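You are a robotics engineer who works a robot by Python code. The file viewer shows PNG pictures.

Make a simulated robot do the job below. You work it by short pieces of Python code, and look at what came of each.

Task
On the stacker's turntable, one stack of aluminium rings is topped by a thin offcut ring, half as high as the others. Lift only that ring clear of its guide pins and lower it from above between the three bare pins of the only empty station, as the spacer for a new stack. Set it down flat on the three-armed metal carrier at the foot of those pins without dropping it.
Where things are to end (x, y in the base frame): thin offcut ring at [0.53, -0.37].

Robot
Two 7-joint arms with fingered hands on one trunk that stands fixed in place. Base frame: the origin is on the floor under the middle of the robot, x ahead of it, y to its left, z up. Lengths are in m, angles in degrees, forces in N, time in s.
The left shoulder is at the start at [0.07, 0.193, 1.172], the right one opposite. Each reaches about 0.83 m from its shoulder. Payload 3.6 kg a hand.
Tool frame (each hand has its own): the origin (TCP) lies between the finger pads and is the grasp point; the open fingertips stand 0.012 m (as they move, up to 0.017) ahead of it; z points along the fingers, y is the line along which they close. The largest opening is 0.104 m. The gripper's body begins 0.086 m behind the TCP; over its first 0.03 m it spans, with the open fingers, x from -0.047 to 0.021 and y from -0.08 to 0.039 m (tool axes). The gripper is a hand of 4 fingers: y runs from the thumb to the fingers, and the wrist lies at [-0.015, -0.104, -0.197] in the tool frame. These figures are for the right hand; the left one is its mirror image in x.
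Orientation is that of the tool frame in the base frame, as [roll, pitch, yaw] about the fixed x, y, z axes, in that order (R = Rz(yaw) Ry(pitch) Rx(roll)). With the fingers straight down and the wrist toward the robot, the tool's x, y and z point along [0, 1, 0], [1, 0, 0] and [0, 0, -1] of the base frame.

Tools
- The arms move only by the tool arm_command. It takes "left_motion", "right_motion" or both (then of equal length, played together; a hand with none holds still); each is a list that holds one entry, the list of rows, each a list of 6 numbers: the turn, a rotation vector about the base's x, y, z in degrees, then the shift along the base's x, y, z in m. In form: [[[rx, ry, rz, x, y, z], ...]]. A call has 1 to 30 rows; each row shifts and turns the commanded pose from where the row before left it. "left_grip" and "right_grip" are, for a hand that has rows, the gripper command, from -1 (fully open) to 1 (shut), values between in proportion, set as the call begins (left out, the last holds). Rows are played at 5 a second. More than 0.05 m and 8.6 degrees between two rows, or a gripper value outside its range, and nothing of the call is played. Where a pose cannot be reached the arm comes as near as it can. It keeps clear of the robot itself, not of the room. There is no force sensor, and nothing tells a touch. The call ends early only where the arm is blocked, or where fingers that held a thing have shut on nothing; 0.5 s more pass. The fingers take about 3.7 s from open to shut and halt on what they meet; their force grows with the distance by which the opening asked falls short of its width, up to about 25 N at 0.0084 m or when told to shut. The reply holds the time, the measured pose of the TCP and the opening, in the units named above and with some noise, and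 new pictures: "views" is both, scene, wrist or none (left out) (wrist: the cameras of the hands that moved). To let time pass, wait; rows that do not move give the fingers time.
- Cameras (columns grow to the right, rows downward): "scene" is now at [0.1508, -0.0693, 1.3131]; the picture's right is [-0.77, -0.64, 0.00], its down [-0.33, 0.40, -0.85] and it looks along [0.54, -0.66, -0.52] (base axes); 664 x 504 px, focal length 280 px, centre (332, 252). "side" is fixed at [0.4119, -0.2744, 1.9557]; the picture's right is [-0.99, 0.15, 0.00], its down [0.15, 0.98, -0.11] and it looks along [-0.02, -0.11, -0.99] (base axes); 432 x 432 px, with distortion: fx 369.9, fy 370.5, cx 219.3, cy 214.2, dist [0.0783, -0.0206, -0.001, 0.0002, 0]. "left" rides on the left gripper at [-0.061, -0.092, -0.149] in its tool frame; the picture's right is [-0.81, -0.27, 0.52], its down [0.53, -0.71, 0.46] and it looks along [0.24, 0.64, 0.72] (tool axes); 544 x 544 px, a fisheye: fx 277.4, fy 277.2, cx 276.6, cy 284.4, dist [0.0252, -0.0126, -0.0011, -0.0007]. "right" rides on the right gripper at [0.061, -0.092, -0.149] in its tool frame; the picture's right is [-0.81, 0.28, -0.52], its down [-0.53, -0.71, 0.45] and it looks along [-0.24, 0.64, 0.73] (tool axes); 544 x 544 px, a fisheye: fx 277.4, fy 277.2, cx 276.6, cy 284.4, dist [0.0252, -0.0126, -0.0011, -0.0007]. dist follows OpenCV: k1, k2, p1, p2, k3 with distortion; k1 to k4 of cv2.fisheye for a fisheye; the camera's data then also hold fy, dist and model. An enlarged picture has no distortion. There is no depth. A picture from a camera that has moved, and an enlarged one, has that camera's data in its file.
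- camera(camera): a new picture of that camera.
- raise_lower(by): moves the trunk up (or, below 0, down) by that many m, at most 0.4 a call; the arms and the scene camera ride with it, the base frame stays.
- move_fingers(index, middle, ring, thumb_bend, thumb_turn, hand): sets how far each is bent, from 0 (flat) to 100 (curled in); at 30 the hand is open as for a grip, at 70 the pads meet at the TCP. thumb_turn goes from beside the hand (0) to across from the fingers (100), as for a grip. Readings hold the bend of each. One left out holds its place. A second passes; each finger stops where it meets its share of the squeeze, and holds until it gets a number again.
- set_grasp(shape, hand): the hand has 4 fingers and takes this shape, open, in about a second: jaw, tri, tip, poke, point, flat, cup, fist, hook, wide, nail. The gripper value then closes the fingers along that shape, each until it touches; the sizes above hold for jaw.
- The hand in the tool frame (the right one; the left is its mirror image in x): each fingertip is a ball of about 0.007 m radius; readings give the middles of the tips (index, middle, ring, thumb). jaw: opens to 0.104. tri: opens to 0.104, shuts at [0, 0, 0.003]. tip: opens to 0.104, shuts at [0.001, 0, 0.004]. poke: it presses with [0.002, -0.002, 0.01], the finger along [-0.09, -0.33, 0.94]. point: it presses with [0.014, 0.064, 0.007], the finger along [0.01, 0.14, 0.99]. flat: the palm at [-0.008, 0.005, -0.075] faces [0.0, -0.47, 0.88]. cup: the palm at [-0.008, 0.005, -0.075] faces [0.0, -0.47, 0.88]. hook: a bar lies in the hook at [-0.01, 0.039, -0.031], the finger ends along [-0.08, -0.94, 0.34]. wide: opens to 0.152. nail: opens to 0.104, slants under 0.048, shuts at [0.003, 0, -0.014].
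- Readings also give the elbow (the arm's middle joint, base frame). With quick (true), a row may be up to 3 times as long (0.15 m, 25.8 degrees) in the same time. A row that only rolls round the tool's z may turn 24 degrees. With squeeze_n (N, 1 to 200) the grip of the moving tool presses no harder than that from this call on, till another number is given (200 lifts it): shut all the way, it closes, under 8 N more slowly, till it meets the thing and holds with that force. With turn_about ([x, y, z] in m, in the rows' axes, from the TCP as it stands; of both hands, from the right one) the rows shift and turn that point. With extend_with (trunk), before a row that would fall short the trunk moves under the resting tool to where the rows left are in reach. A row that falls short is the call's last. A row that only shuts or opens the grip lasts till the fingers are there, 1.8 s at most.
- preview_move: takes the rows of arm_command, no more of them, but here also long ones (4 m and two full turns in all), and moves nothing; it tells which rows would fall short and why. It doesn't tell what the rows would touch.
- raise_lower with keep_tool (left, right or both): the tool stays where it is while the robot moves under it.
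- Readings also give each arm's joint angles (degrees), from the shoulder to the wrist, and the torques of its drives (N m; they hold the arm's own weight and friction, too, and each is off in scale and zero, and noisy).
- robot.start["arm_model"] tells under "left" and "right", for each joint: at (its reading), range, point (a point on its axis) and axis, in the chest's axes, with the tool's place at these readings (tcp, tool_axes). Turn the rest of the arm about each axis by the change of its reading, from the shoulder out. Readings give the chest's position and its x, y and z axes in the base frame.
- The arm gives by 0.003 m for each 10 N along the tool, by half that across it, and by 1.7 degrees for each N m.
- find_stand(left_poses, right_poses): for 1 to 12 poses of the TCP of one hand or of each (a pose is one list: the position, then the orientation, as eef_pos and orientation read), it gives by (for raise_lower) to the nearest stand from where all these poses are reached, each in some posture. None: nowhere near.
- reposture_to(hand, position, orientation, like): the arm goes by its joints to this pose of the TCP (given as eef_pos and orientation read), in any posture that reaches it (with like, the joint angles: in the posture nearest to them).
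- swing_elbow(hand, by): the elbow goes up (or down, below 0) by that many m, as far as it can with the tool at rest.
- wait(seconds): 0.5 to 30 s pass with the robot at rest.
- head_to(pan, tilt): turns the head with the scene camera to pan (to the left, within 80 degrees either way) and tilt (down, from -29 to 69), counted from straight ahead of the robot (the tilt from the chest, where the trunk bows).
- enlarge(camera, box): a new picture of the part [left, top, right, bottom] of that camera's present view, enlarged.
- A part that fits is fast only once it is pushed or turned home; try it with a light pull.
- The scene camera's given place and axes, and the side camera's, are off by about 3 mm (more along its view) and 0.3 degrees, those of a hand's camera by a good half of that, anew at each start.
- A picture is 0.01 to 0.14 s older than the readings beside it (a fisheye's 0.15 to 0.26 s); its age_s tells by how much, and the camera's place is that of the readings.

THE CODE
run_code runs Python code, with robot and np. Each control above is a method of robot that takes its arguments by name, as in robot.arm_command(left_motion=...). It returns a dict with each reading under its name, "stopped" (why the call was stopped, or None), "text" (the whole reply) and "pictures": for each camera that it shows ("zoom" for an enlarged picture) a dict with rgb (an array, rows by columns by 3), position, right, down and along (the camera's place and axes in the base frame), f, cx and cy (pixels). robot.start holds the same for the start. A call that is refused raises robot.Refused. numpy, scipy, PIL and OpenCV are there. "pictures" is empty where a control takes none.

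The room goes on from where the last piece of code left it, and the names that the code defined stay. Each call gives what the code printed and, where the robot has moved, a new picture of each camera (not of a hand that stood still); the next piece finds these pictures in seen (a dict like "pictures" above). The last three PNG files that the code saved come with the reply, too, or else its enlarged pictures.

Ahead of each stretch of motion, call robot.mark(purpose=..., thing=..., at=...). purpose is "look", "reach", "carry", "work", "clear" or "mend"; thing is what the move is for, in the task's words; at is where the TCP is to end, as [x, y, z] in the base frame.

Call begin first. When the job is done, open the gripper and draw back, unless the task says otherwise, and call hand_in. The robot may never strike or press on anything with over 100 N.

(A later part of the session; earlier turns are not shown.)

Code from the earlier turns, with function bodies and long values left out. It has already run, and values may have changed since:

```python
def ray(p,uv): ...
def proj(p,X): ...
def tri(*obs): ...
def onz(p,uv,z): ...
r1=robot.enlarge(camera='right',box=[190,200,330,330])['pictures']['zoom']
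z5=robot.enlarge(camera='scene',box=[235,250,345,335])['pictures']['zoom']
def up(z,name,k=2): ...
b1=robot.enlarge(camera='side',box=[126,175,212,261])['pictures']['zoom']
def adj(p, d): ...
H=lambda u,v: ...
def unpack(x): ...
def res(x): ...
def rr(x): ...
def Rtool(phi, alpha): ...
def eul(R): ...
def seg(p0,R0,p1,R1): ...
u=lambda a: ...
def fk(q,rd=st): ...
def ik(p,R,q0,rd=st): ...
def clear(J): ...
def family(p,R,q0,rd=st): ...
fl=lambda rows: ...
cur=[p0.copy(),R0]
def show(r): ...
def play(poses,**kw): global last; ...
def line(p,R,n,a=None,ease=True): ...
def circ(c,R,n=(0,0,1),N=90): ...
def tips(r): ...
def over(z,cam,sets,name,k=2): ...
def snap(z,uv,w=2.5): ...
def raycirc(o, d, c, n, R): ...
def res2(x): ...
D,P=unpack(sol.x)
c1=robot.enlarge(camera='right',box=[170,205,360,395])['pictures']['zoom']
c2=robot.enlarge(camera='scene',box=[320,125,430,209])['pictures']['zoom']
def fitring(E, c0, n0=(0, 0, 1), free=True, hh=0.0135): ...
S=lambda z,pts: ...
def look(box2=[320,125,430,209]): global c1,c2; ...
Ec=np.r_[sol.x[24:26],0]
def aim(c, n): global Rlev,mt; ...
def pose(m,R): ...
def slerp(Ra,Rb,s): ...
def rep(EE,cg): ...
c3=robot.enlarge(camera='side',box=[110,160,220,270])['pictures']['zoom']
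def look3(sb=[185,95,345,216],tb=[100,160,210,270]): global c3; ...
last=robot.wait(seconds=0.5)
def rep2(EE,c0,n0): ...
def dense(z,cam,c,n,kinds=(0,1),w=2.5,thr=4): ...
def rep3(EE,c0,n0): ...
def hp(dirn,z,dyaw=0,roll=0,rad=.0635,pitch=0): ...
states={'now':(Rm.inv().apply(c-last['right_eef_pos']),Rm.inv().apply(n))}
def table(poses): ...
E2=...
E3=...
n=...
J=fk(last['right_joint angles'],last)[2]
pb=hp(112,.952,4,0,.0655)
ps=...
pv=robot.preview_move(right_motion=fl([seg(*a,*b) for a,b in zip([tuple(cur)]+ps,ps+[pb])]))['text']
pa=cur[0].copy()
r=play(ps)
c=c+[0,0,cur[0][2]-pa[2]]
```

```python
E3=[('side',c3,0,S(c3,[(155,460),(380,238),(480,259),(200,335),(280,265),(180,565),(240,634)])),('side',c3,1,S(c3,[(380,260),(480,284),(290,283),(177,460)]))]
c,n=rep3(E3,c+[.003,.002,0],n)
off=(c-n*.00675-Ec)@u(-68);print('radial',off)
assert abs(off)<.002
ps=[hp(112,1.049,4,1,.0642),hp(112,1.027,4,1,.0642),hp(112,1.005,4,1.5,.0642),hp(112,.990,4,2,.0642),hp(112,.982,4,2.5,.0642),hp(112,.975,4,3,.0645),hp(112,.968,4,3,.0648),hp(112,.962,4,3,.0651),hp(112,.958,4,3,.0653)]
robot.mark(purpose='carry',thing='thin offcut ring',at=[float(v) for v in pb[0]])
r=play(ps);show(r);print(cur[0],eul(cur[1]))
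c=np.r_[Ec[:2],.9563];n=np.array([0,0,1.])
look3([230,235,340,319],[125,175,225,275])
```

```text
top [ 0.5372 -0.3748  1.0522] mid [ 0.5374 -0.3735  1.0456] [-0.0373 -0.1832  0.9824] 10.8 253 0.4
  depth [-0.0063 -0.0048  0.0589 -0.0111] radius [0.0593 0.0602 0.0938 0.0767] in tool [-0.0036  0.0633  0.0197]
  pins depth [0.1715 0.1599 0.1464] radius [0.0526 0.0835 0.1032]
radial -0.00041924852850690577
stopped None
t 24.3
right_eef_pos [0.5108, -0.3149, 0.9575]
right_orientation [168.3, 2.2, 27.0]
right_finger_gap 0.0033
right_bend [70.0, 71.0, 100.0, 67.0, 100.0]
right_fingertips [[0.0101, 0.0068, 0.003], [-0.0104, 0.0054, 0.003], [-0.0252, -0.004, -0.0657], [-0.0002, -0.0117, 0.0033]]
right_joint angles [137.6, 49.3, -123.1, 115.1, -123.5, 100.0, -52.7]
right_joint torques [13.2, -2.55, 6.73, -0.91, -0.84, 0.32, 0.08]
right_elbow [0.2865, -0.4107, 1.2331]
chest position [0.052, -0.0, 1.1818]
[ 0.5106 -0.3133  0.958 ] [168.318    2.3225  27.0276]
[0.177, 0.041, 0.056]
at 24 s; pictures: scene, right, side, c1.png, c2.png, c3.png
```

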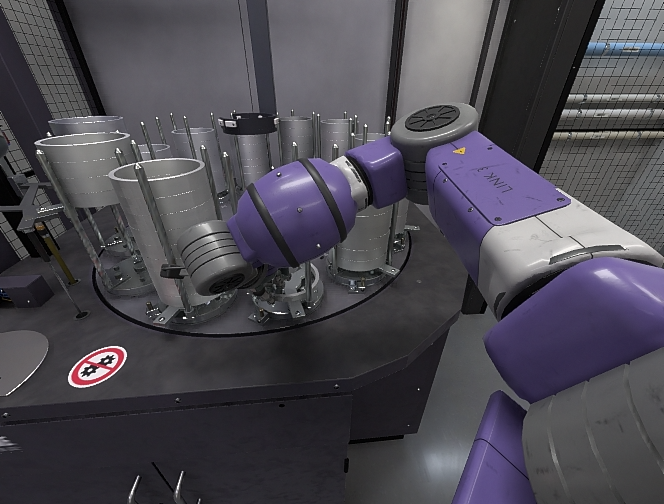

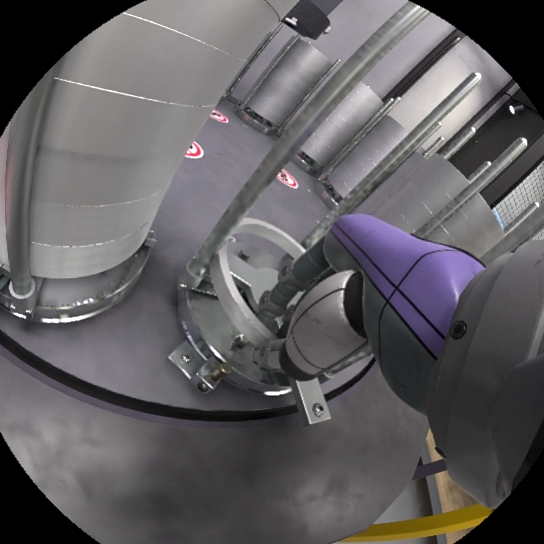

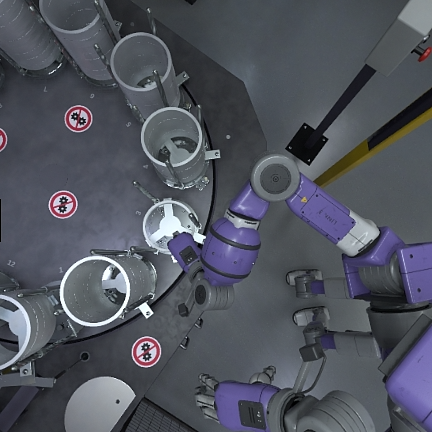

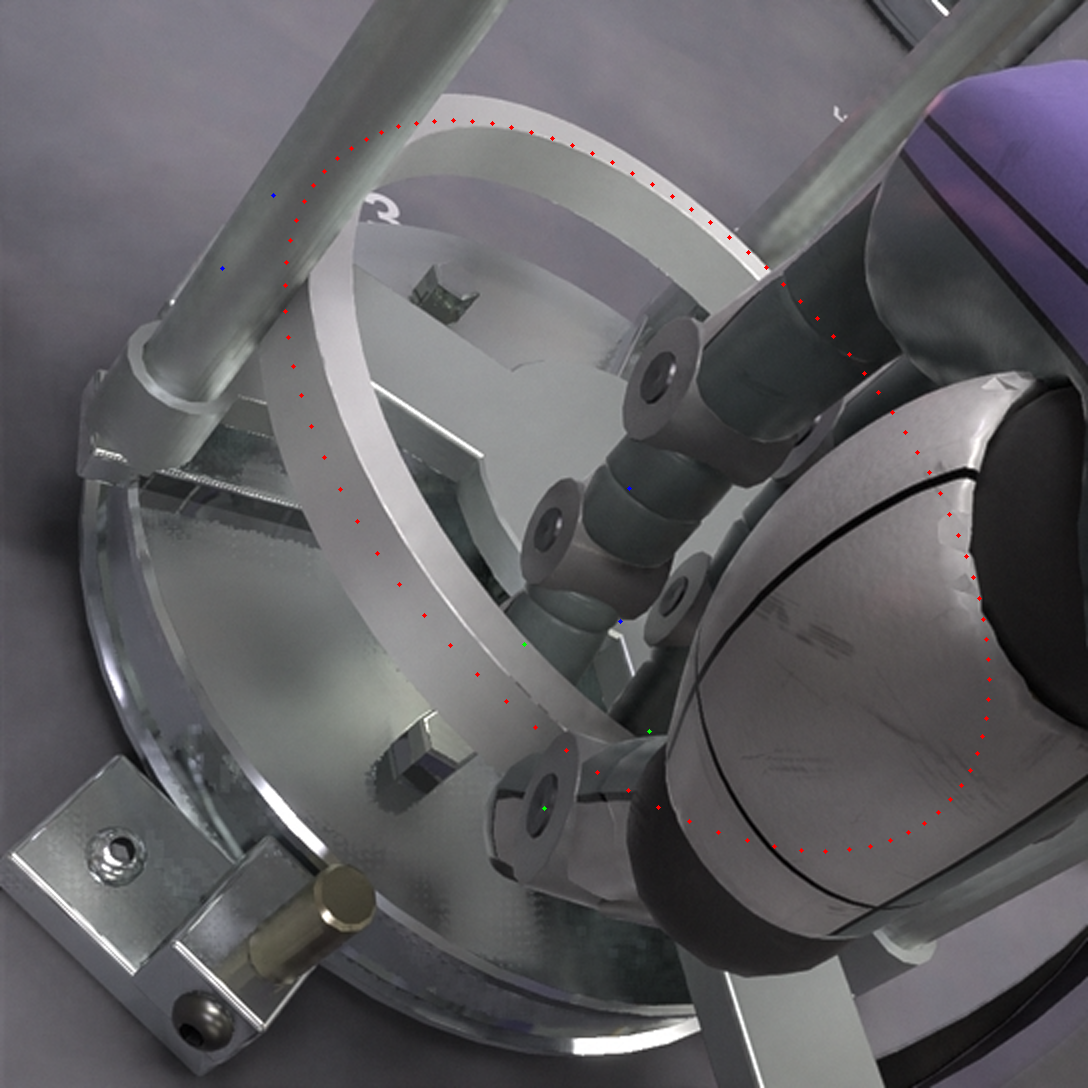

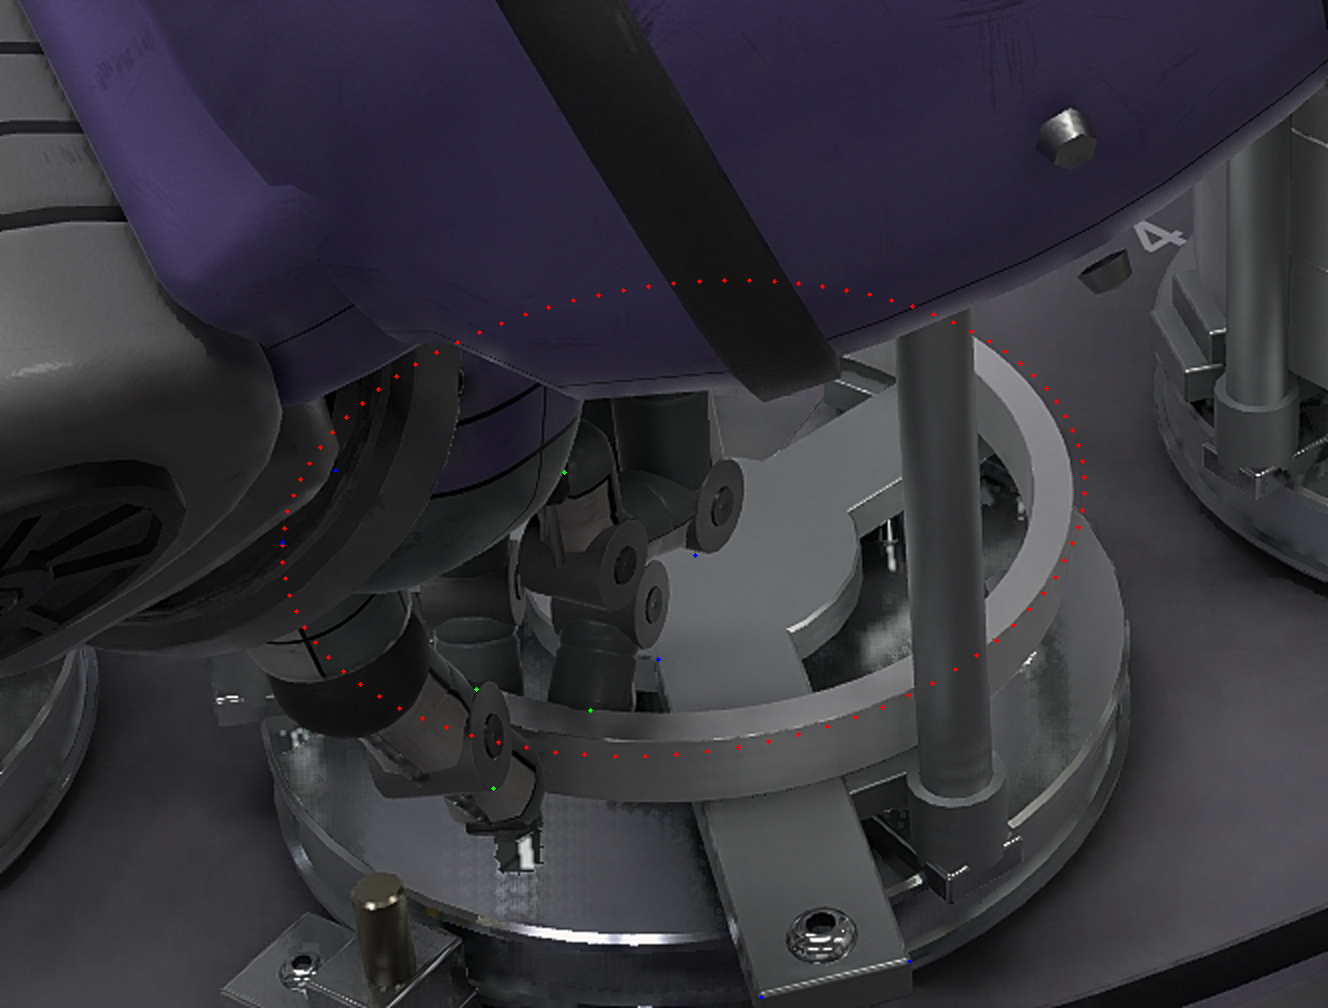

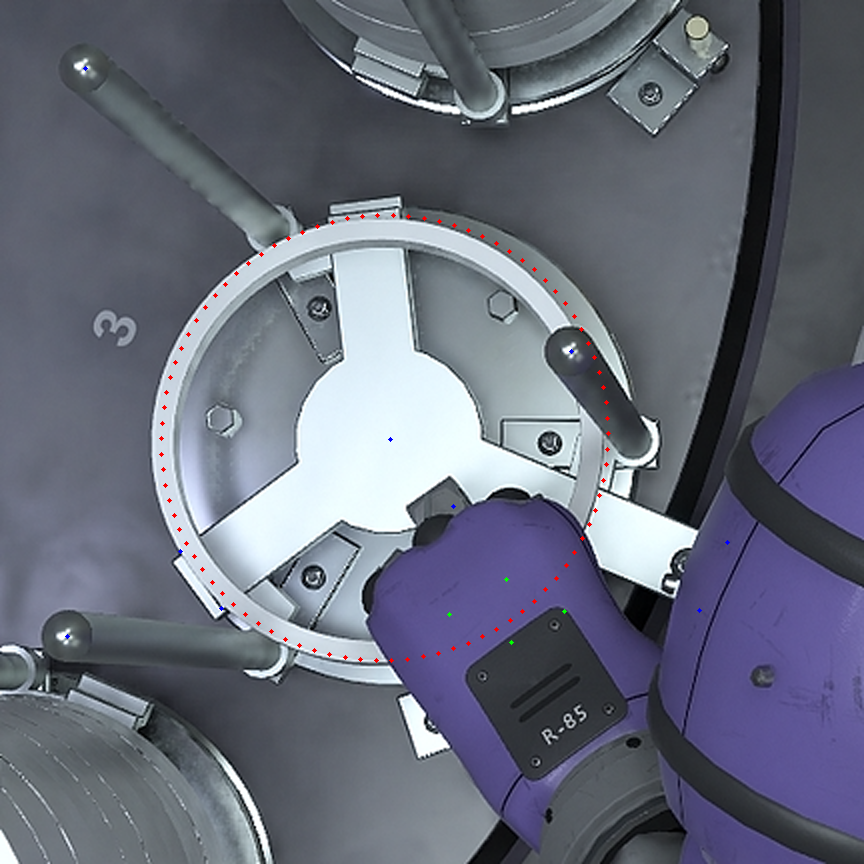

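```python
E=[('right',c1,0,S(c1,[(470,95),(560,120),(650,166),(720,217),(312,320),(340,425),(400,545),(480,648),(550,712)])),('right',c1,1,S(c1,[(470,124),(560,143),(650,187),(354,280),(365,365),(420,497),(480,580)]))]
E2=[('scene',c2,0,S(c2,[(1073,490),(1030,385),(1040,596),(600,742),(700,740),(800,726),(880,700)])),('scene',c2,1,S(c2,[(1035,480),(1000,400),(1010,570),(680,712),(800,695),(880,667)]))]
E3=[('side',c3,0,S(c3,[(151,440),(460,233),(540,286),(190,312),(240,260),(165,520),(330,658)])),('side',c3,1,S(c3,[(380,240),(480,268),(240,290),(173,440)]))]
for EE in (E,E2,E3,E2+E3):
    c,n=rep3(EE,np.r_[Ec[:2],.958],(0,-.03,1))
    print('  lower edge z at the three arms and the grip',[round(float(c[2]-.0135-(n[:2]@(.066*u(a)[:2]))),4) for a in (-91,149,29,112)])
```

```text
top [ 0.5348 -0.3727  0.9594] mid [ 0.5352 -0.3724  0.9527] [-0.0641 -0.049   0.9967] 4.6 148 0.5
  depth [-0.0058 -0.0037  0.0626 -0.0089] radius [0.057  0.0568 0.0816 0.0732] in tool [-0.005   0.0615  0.011 ]
  pins depth [0.2559 0.2584 0.248 ] radius [0.0764 0.0636 0.0962]
  lower edge z at the three arms and the grip [0.9426, 0.9439, 0.9512, 0.9473]
top [ 0.5378 -0.3749  0.9589] mid [ 0.5383 -0.3746  0.9521] [-0.07   -0.0419  0.9967] 4.7 121 0.2
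  depth [-0.0047 -0.0025  0.064  -0.0076] radius [0.0598 0.0602 0.0845 0.0765] in tool [-0.0032  0.0646  0.0121]
  pins depth [0.2558 0.2596 0.2488] radius [0.0753 0.0651 0.0955]
  lower edge z at the three arms and the grip [0.9425, 0.9428, 0.9507, 0.9462]
top [ 0.5373 -0.3742  0.9599] mid [ 0.5376 -0.3739  0.9532] [-0.0435 -0.0496  0.9978] 3.8 234 0.6
  depth [-0.0066 -0.0049  0.0611 -0.01  ] radius [0.0589 0.0594 0.0851 0.0755] in tool [-0.0034  0.064   0.0109]
  pins depth [0.2563 0.2566 0.2488] radius [0.0707 0.0715 0.0924]
  lower edge z at the three arms and the grip [0.9431, 0.9457, 0.9505, 0.9484]
top [ 0.5372 -0.3742  0.9595] mid [ 0.5376 -0.3739  0.9527] [-0.0666 -0.0429  0.9969] 4.5 358 0.6
  depth [-0.0054 -0.0033  0.0632 -0.0084] radius [0.059  0.0593 0.0838 0.0756] in tool [-0.0035  0.0638  0.0113]
  pins depth [0.2554 0.2587 0.2483] radius [0.0755 0.0652 0.095 ]
  lower edge z at the three arms and the grip [0.943, 0.9436, 0.9512, 0.9469]
at 24 s; pictures: none, as the robot has not moved
```

```python
ps=[hp(112.3,.9563,4,4.2,.0656),hp(112.6,.9548,4,5.4,.0659),hp(113,.9538,4,6.3,.066)]
robot.mark(purpose='carry',thing='thin offcut ring',at=[float(v) for v in ps[-1][0]])
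r=play(ps);show(r);print(cur[0],eul(cur[1]))
c=np.r_[Ec[:2]+[.002,0],.9563];n=np.array([0,0,1.])
look3([230,235,340,319],[125,175,225,275])
cc,nn=c,n
for w in (5,3,2.5):
    cc,nn,e=fitring(dense(c2,'scene',cc,nn,w=w)+dense(c3,'side',cc,nn,w=w),cc,n0=nn)
print(cc,nn,len(e),np.median(abs(e)),[round(float(cc[2]-.0135-(nn[:2]@(.066*u(a)[:2]))),4) for a in (-91,149,29,112)])
```

```text
stopped None
t 25.1
right_eef_pos [0.5105, -0.3129, 0.9532]
right_orientation [168.8, 5.4, 26.9]
right_finger_gap 0.003
right_bend [70.0, 71.0, 100.0, 67.0, 100.0]
right_fingertips [[0.0082, 0.0071, 0.0029], [-0.0088, 0.0049, 0.0035], [-0.0252, -0.004, -0.0657], [0.0, -0.0121, 0.0025]]
right_joint angles [137.0, 47.6, -123.1, 113.0, -121.6, 100.6, -54.8]
right_joint torques [13.56, -1.87, 6.63, -0.87, -0.78, 0.44, 0.07]
right_elbow [0.2902, -0.4068, 1.2333]
chest position [0.052, 0.0001, 1.1818]
[ 0.5093 -0.3131  0.9538] [168.666    5.6042  27.0517]
[0.198, 0.029, 0.044]
[ 0.5372 -0.3733  0.9561] [ 0.0064 -0.0036  1.    ] 369 0.5 [0.9424, 0.9431, 0.9423, 0.943]
at 25 s; pictures: scene, right, side, c1.png, c2.png, c3.png
```

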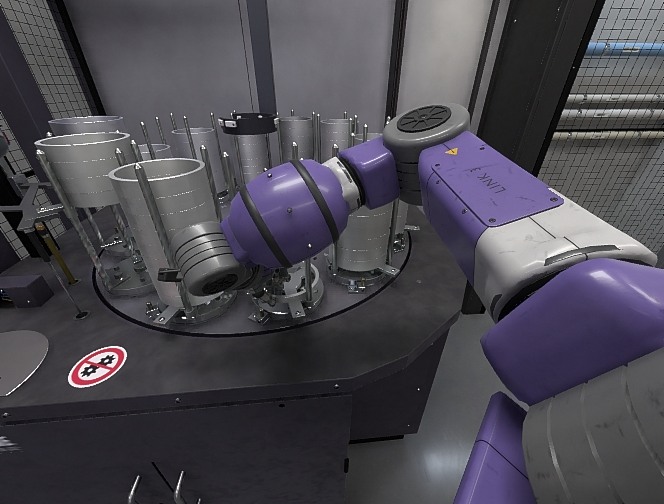

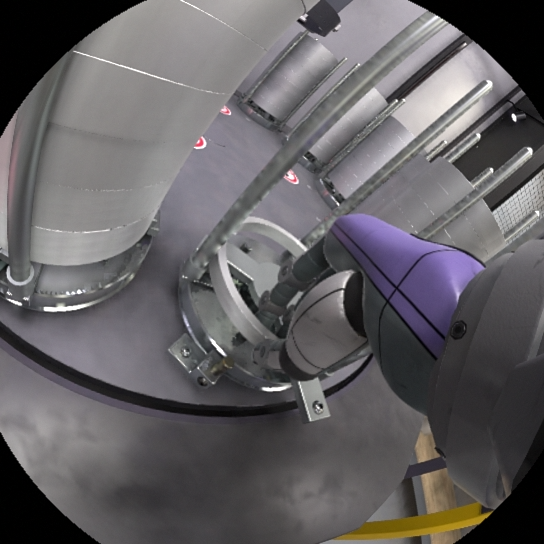

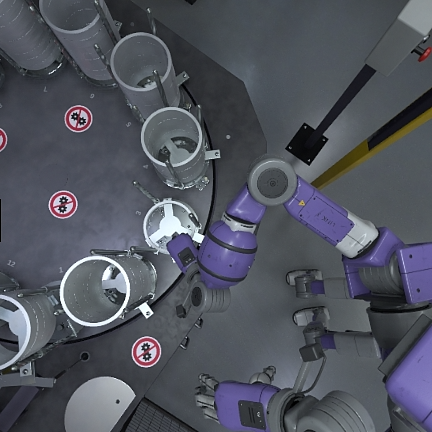

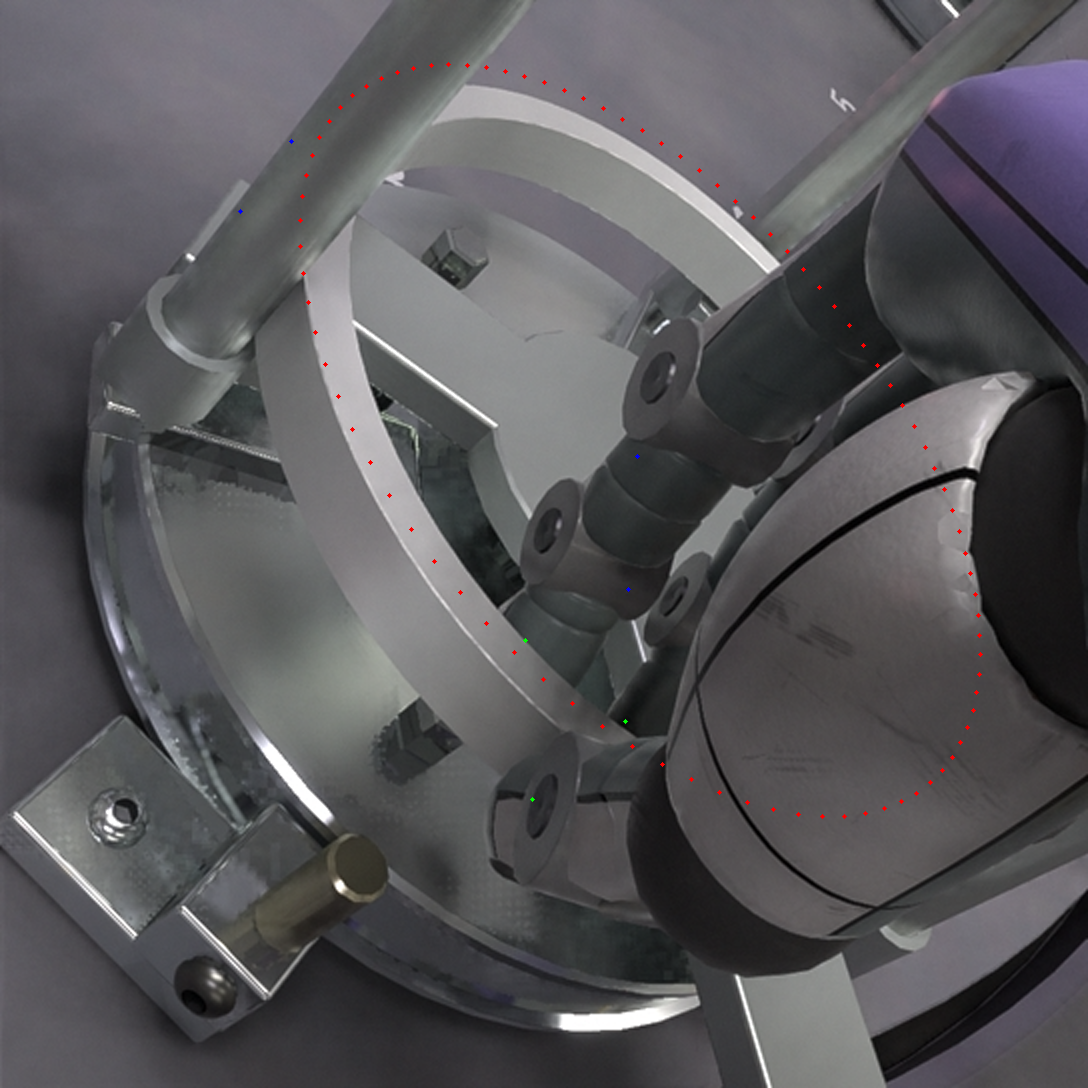

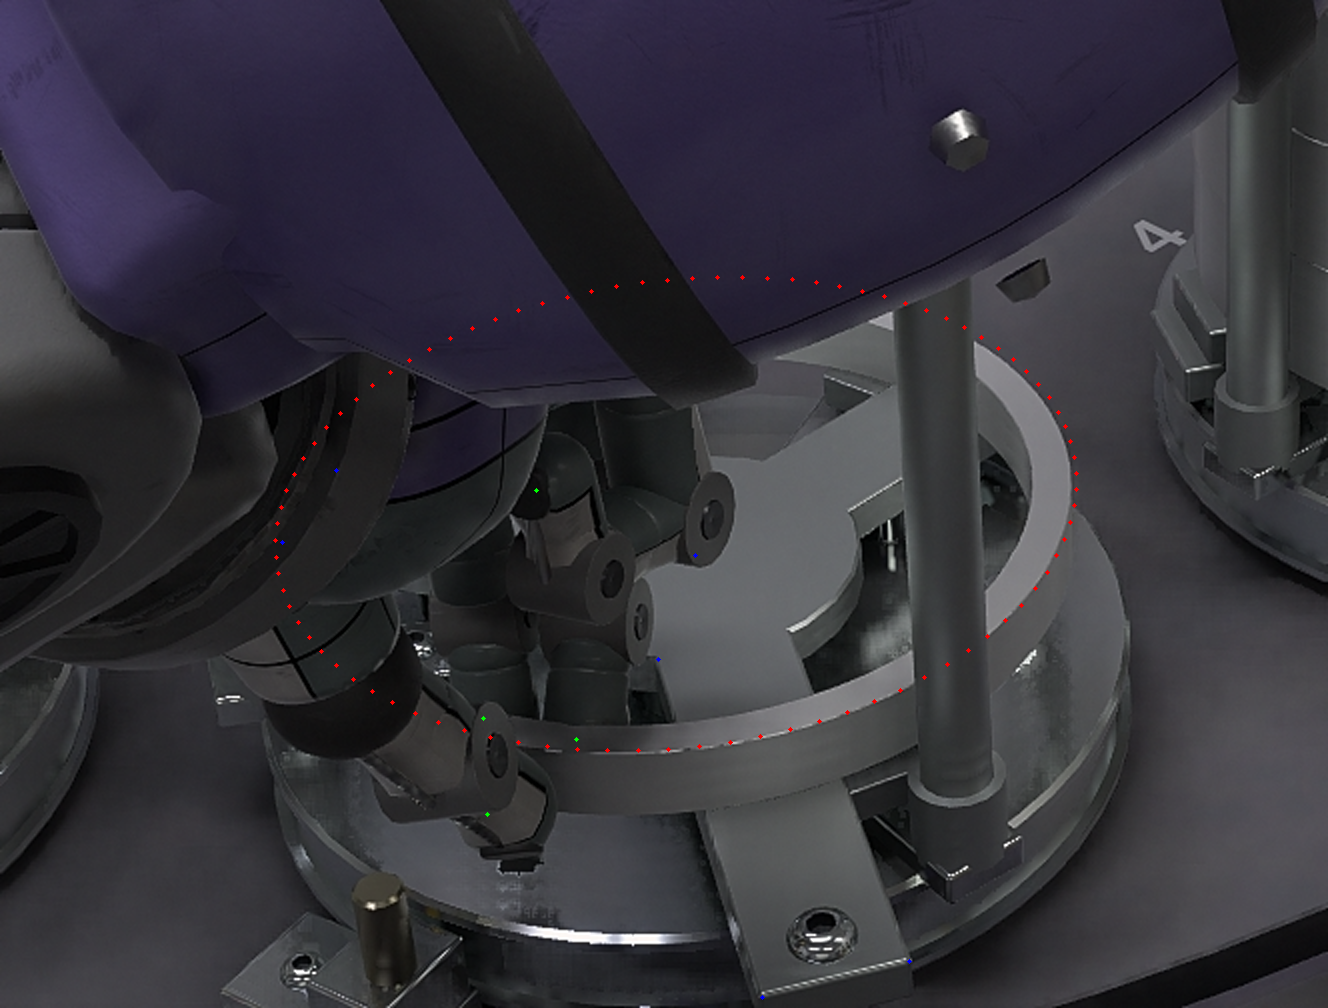

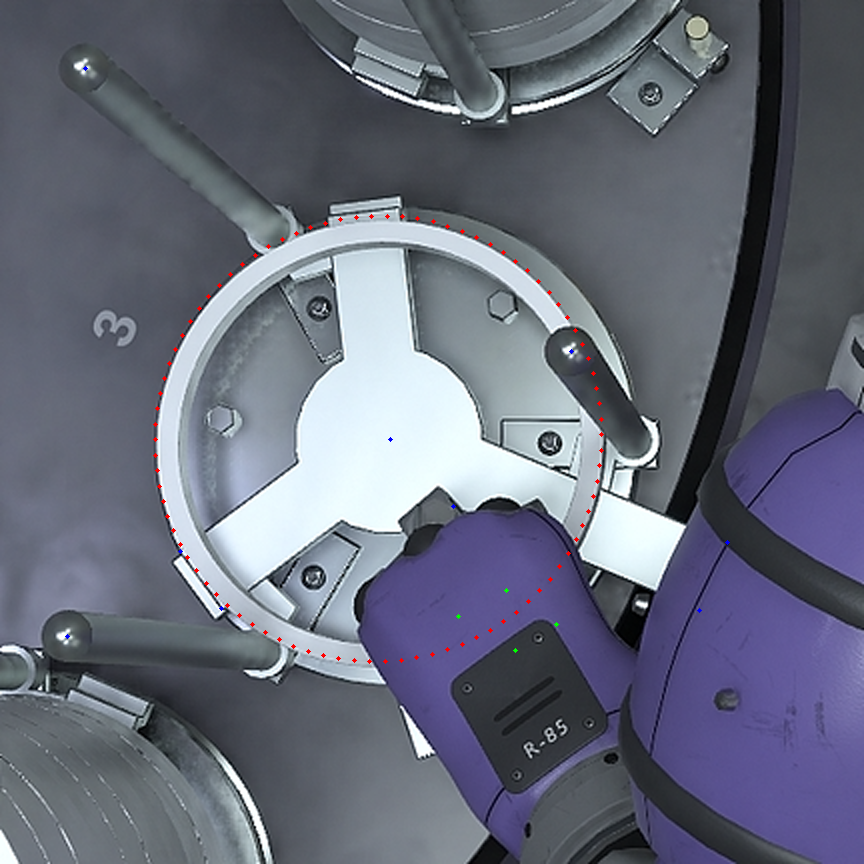

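```python
up1=[hp(113,.960,4,6,.066),hp(112.5,.975,4,5,.066),hp(112,.99,4,4,.066)]
end=hp(112,1.25,8,0,.066)
up2=line(*hp(112,1.25,5,0,.066),11,a=up1[-1])
pv=robot.preview_move(right_motion=fl([seg(*a,*b) for a,b in zip([tuple(cur)]+up1+up2[:-1],up1+up2)]))['text'];print(pv)
assert pv.startswith('every')
robot.mark(purpose='clear',thing='thin offcut ring',at=[float(v) for v in up2[-1][0]])
r=play([tuple(cur)],right_grip=0.52);show(r)
assert r['right_finger_gap']>.018
r=play(up1+up2,right_grip=-1);show(r)
z7=robot.enlarge(camera='scene',box=[232,245,342,329])['pictures']['zoom']
s7=robot.enlarge(camera='side',box=[125,175,225,275])['pictures']['zoom']
z8=robot.enlarge(camera='scene',box=[300,130,430,300])['pictures']['zoom']
for w in (4,3,2.5):
    cc,nn,e=fitring(dense(z7,'scene',cc,nn,w=w)+dense(s7,'side',cc,nn,w=w),cc,n0=nn)
print(cc,nn,len(e),np.median(abs(e)),[round(float(cc[2]-.0135-(nn[:2]@(.066*u(a)[:2]))),4) for a in (-91,149,29)])
```

```text
every row is in reach
right fingertips at the last pose, as now bent (base frame): [[0.521, -0.316, 1.249], [0.506, -0.322, 1.248], [0.479, -0.31, 1.314], [0.504, -0.304, 1.245]]
stopped None
t 26.5
right_eef_pos [0.5106, -0.3131, 0.9535]
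right_orientation [168.7, 5.4, 26.9]
right_finger_gap 0.024
right_bend [60.0, 61.0, 95.0, 61.0, 100.0]
right_fingertips [[0.0095, 0.0198, 0.0038], [-0.0095, 0.0181, 0.0037], [-0.0258, -0.0074, -0.056], [0.0002, -0.0206, 0.0037]]
right_joint angles [137.0, 47.7, -123.1, 113.0, -121.6, 100.6, -54.8]
right_joint torques [13.22, -1.58, 6.36, -0.93, -0.57, 0.52, 0.05]
right_elbow [0.2902, -0.4068, 1.2333]
chest position [0.052, 0.0001, 1.1818]
stopped None
t 29.7
right_eef_pos [0.5115, -0.313, 1.252]
right_orientation [168.2, -0.7, 27.8]
right_finger_gap 0.1019
right_bend [31.0, 30.0, 95.0, 33.0, 98.0]
right_fingertips [[0.0095, 0.0574, 0.0026], [-0.0079, 0.0589, 0.0046], [-0.0258, -0.0074, -0.056], [0.0, -0.0581, 0.0019]]
right_joint angles [166.2, 45.5, -108.4, 98.0, -105.2, 115.1, -83.8]
right_joint torques [11.7, -3.61, 5.94, -2.46, -0.74, -0.02, 0.11]
right_elbow [0.2367, -0.397, 1.3444]
chest position [0.0522, -0.0003, 1.1805]
[ 0.5373 -0.3734  0.9559] [-0.0018  0.0007  1.    ] 438 0.4 [0.9425, 0.9423, 0.9425]
at 30 s; pictures: scene, right, side, 124_zoom.png, 125_zoom.png, 126_zoom.png
```

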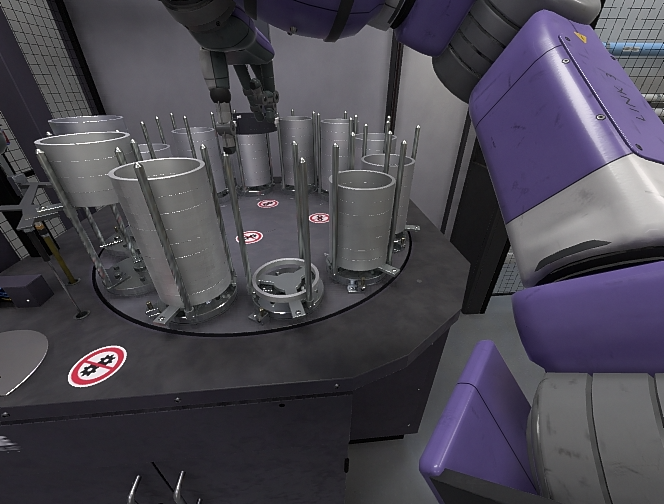

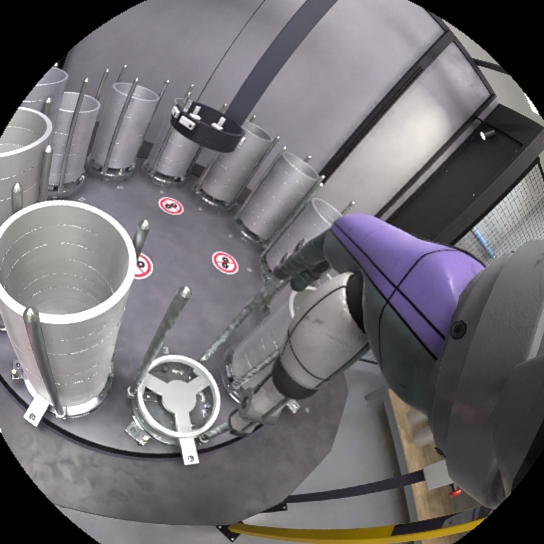

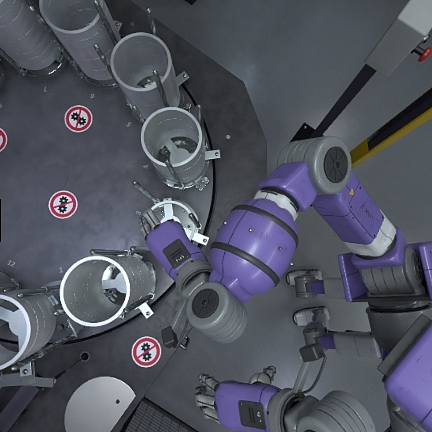

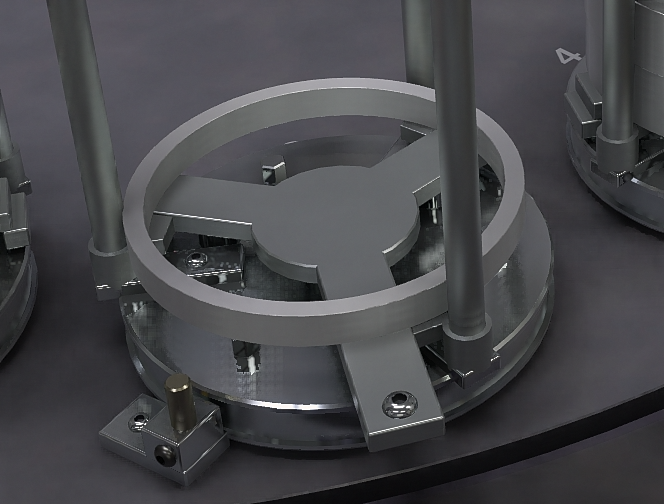

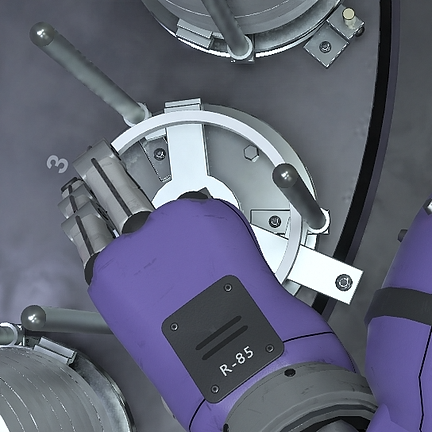

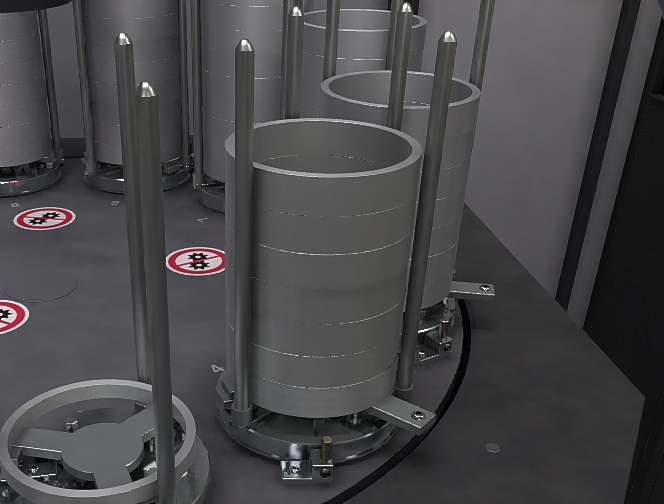

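Request:
hand_in()

```text
Handed in.
```

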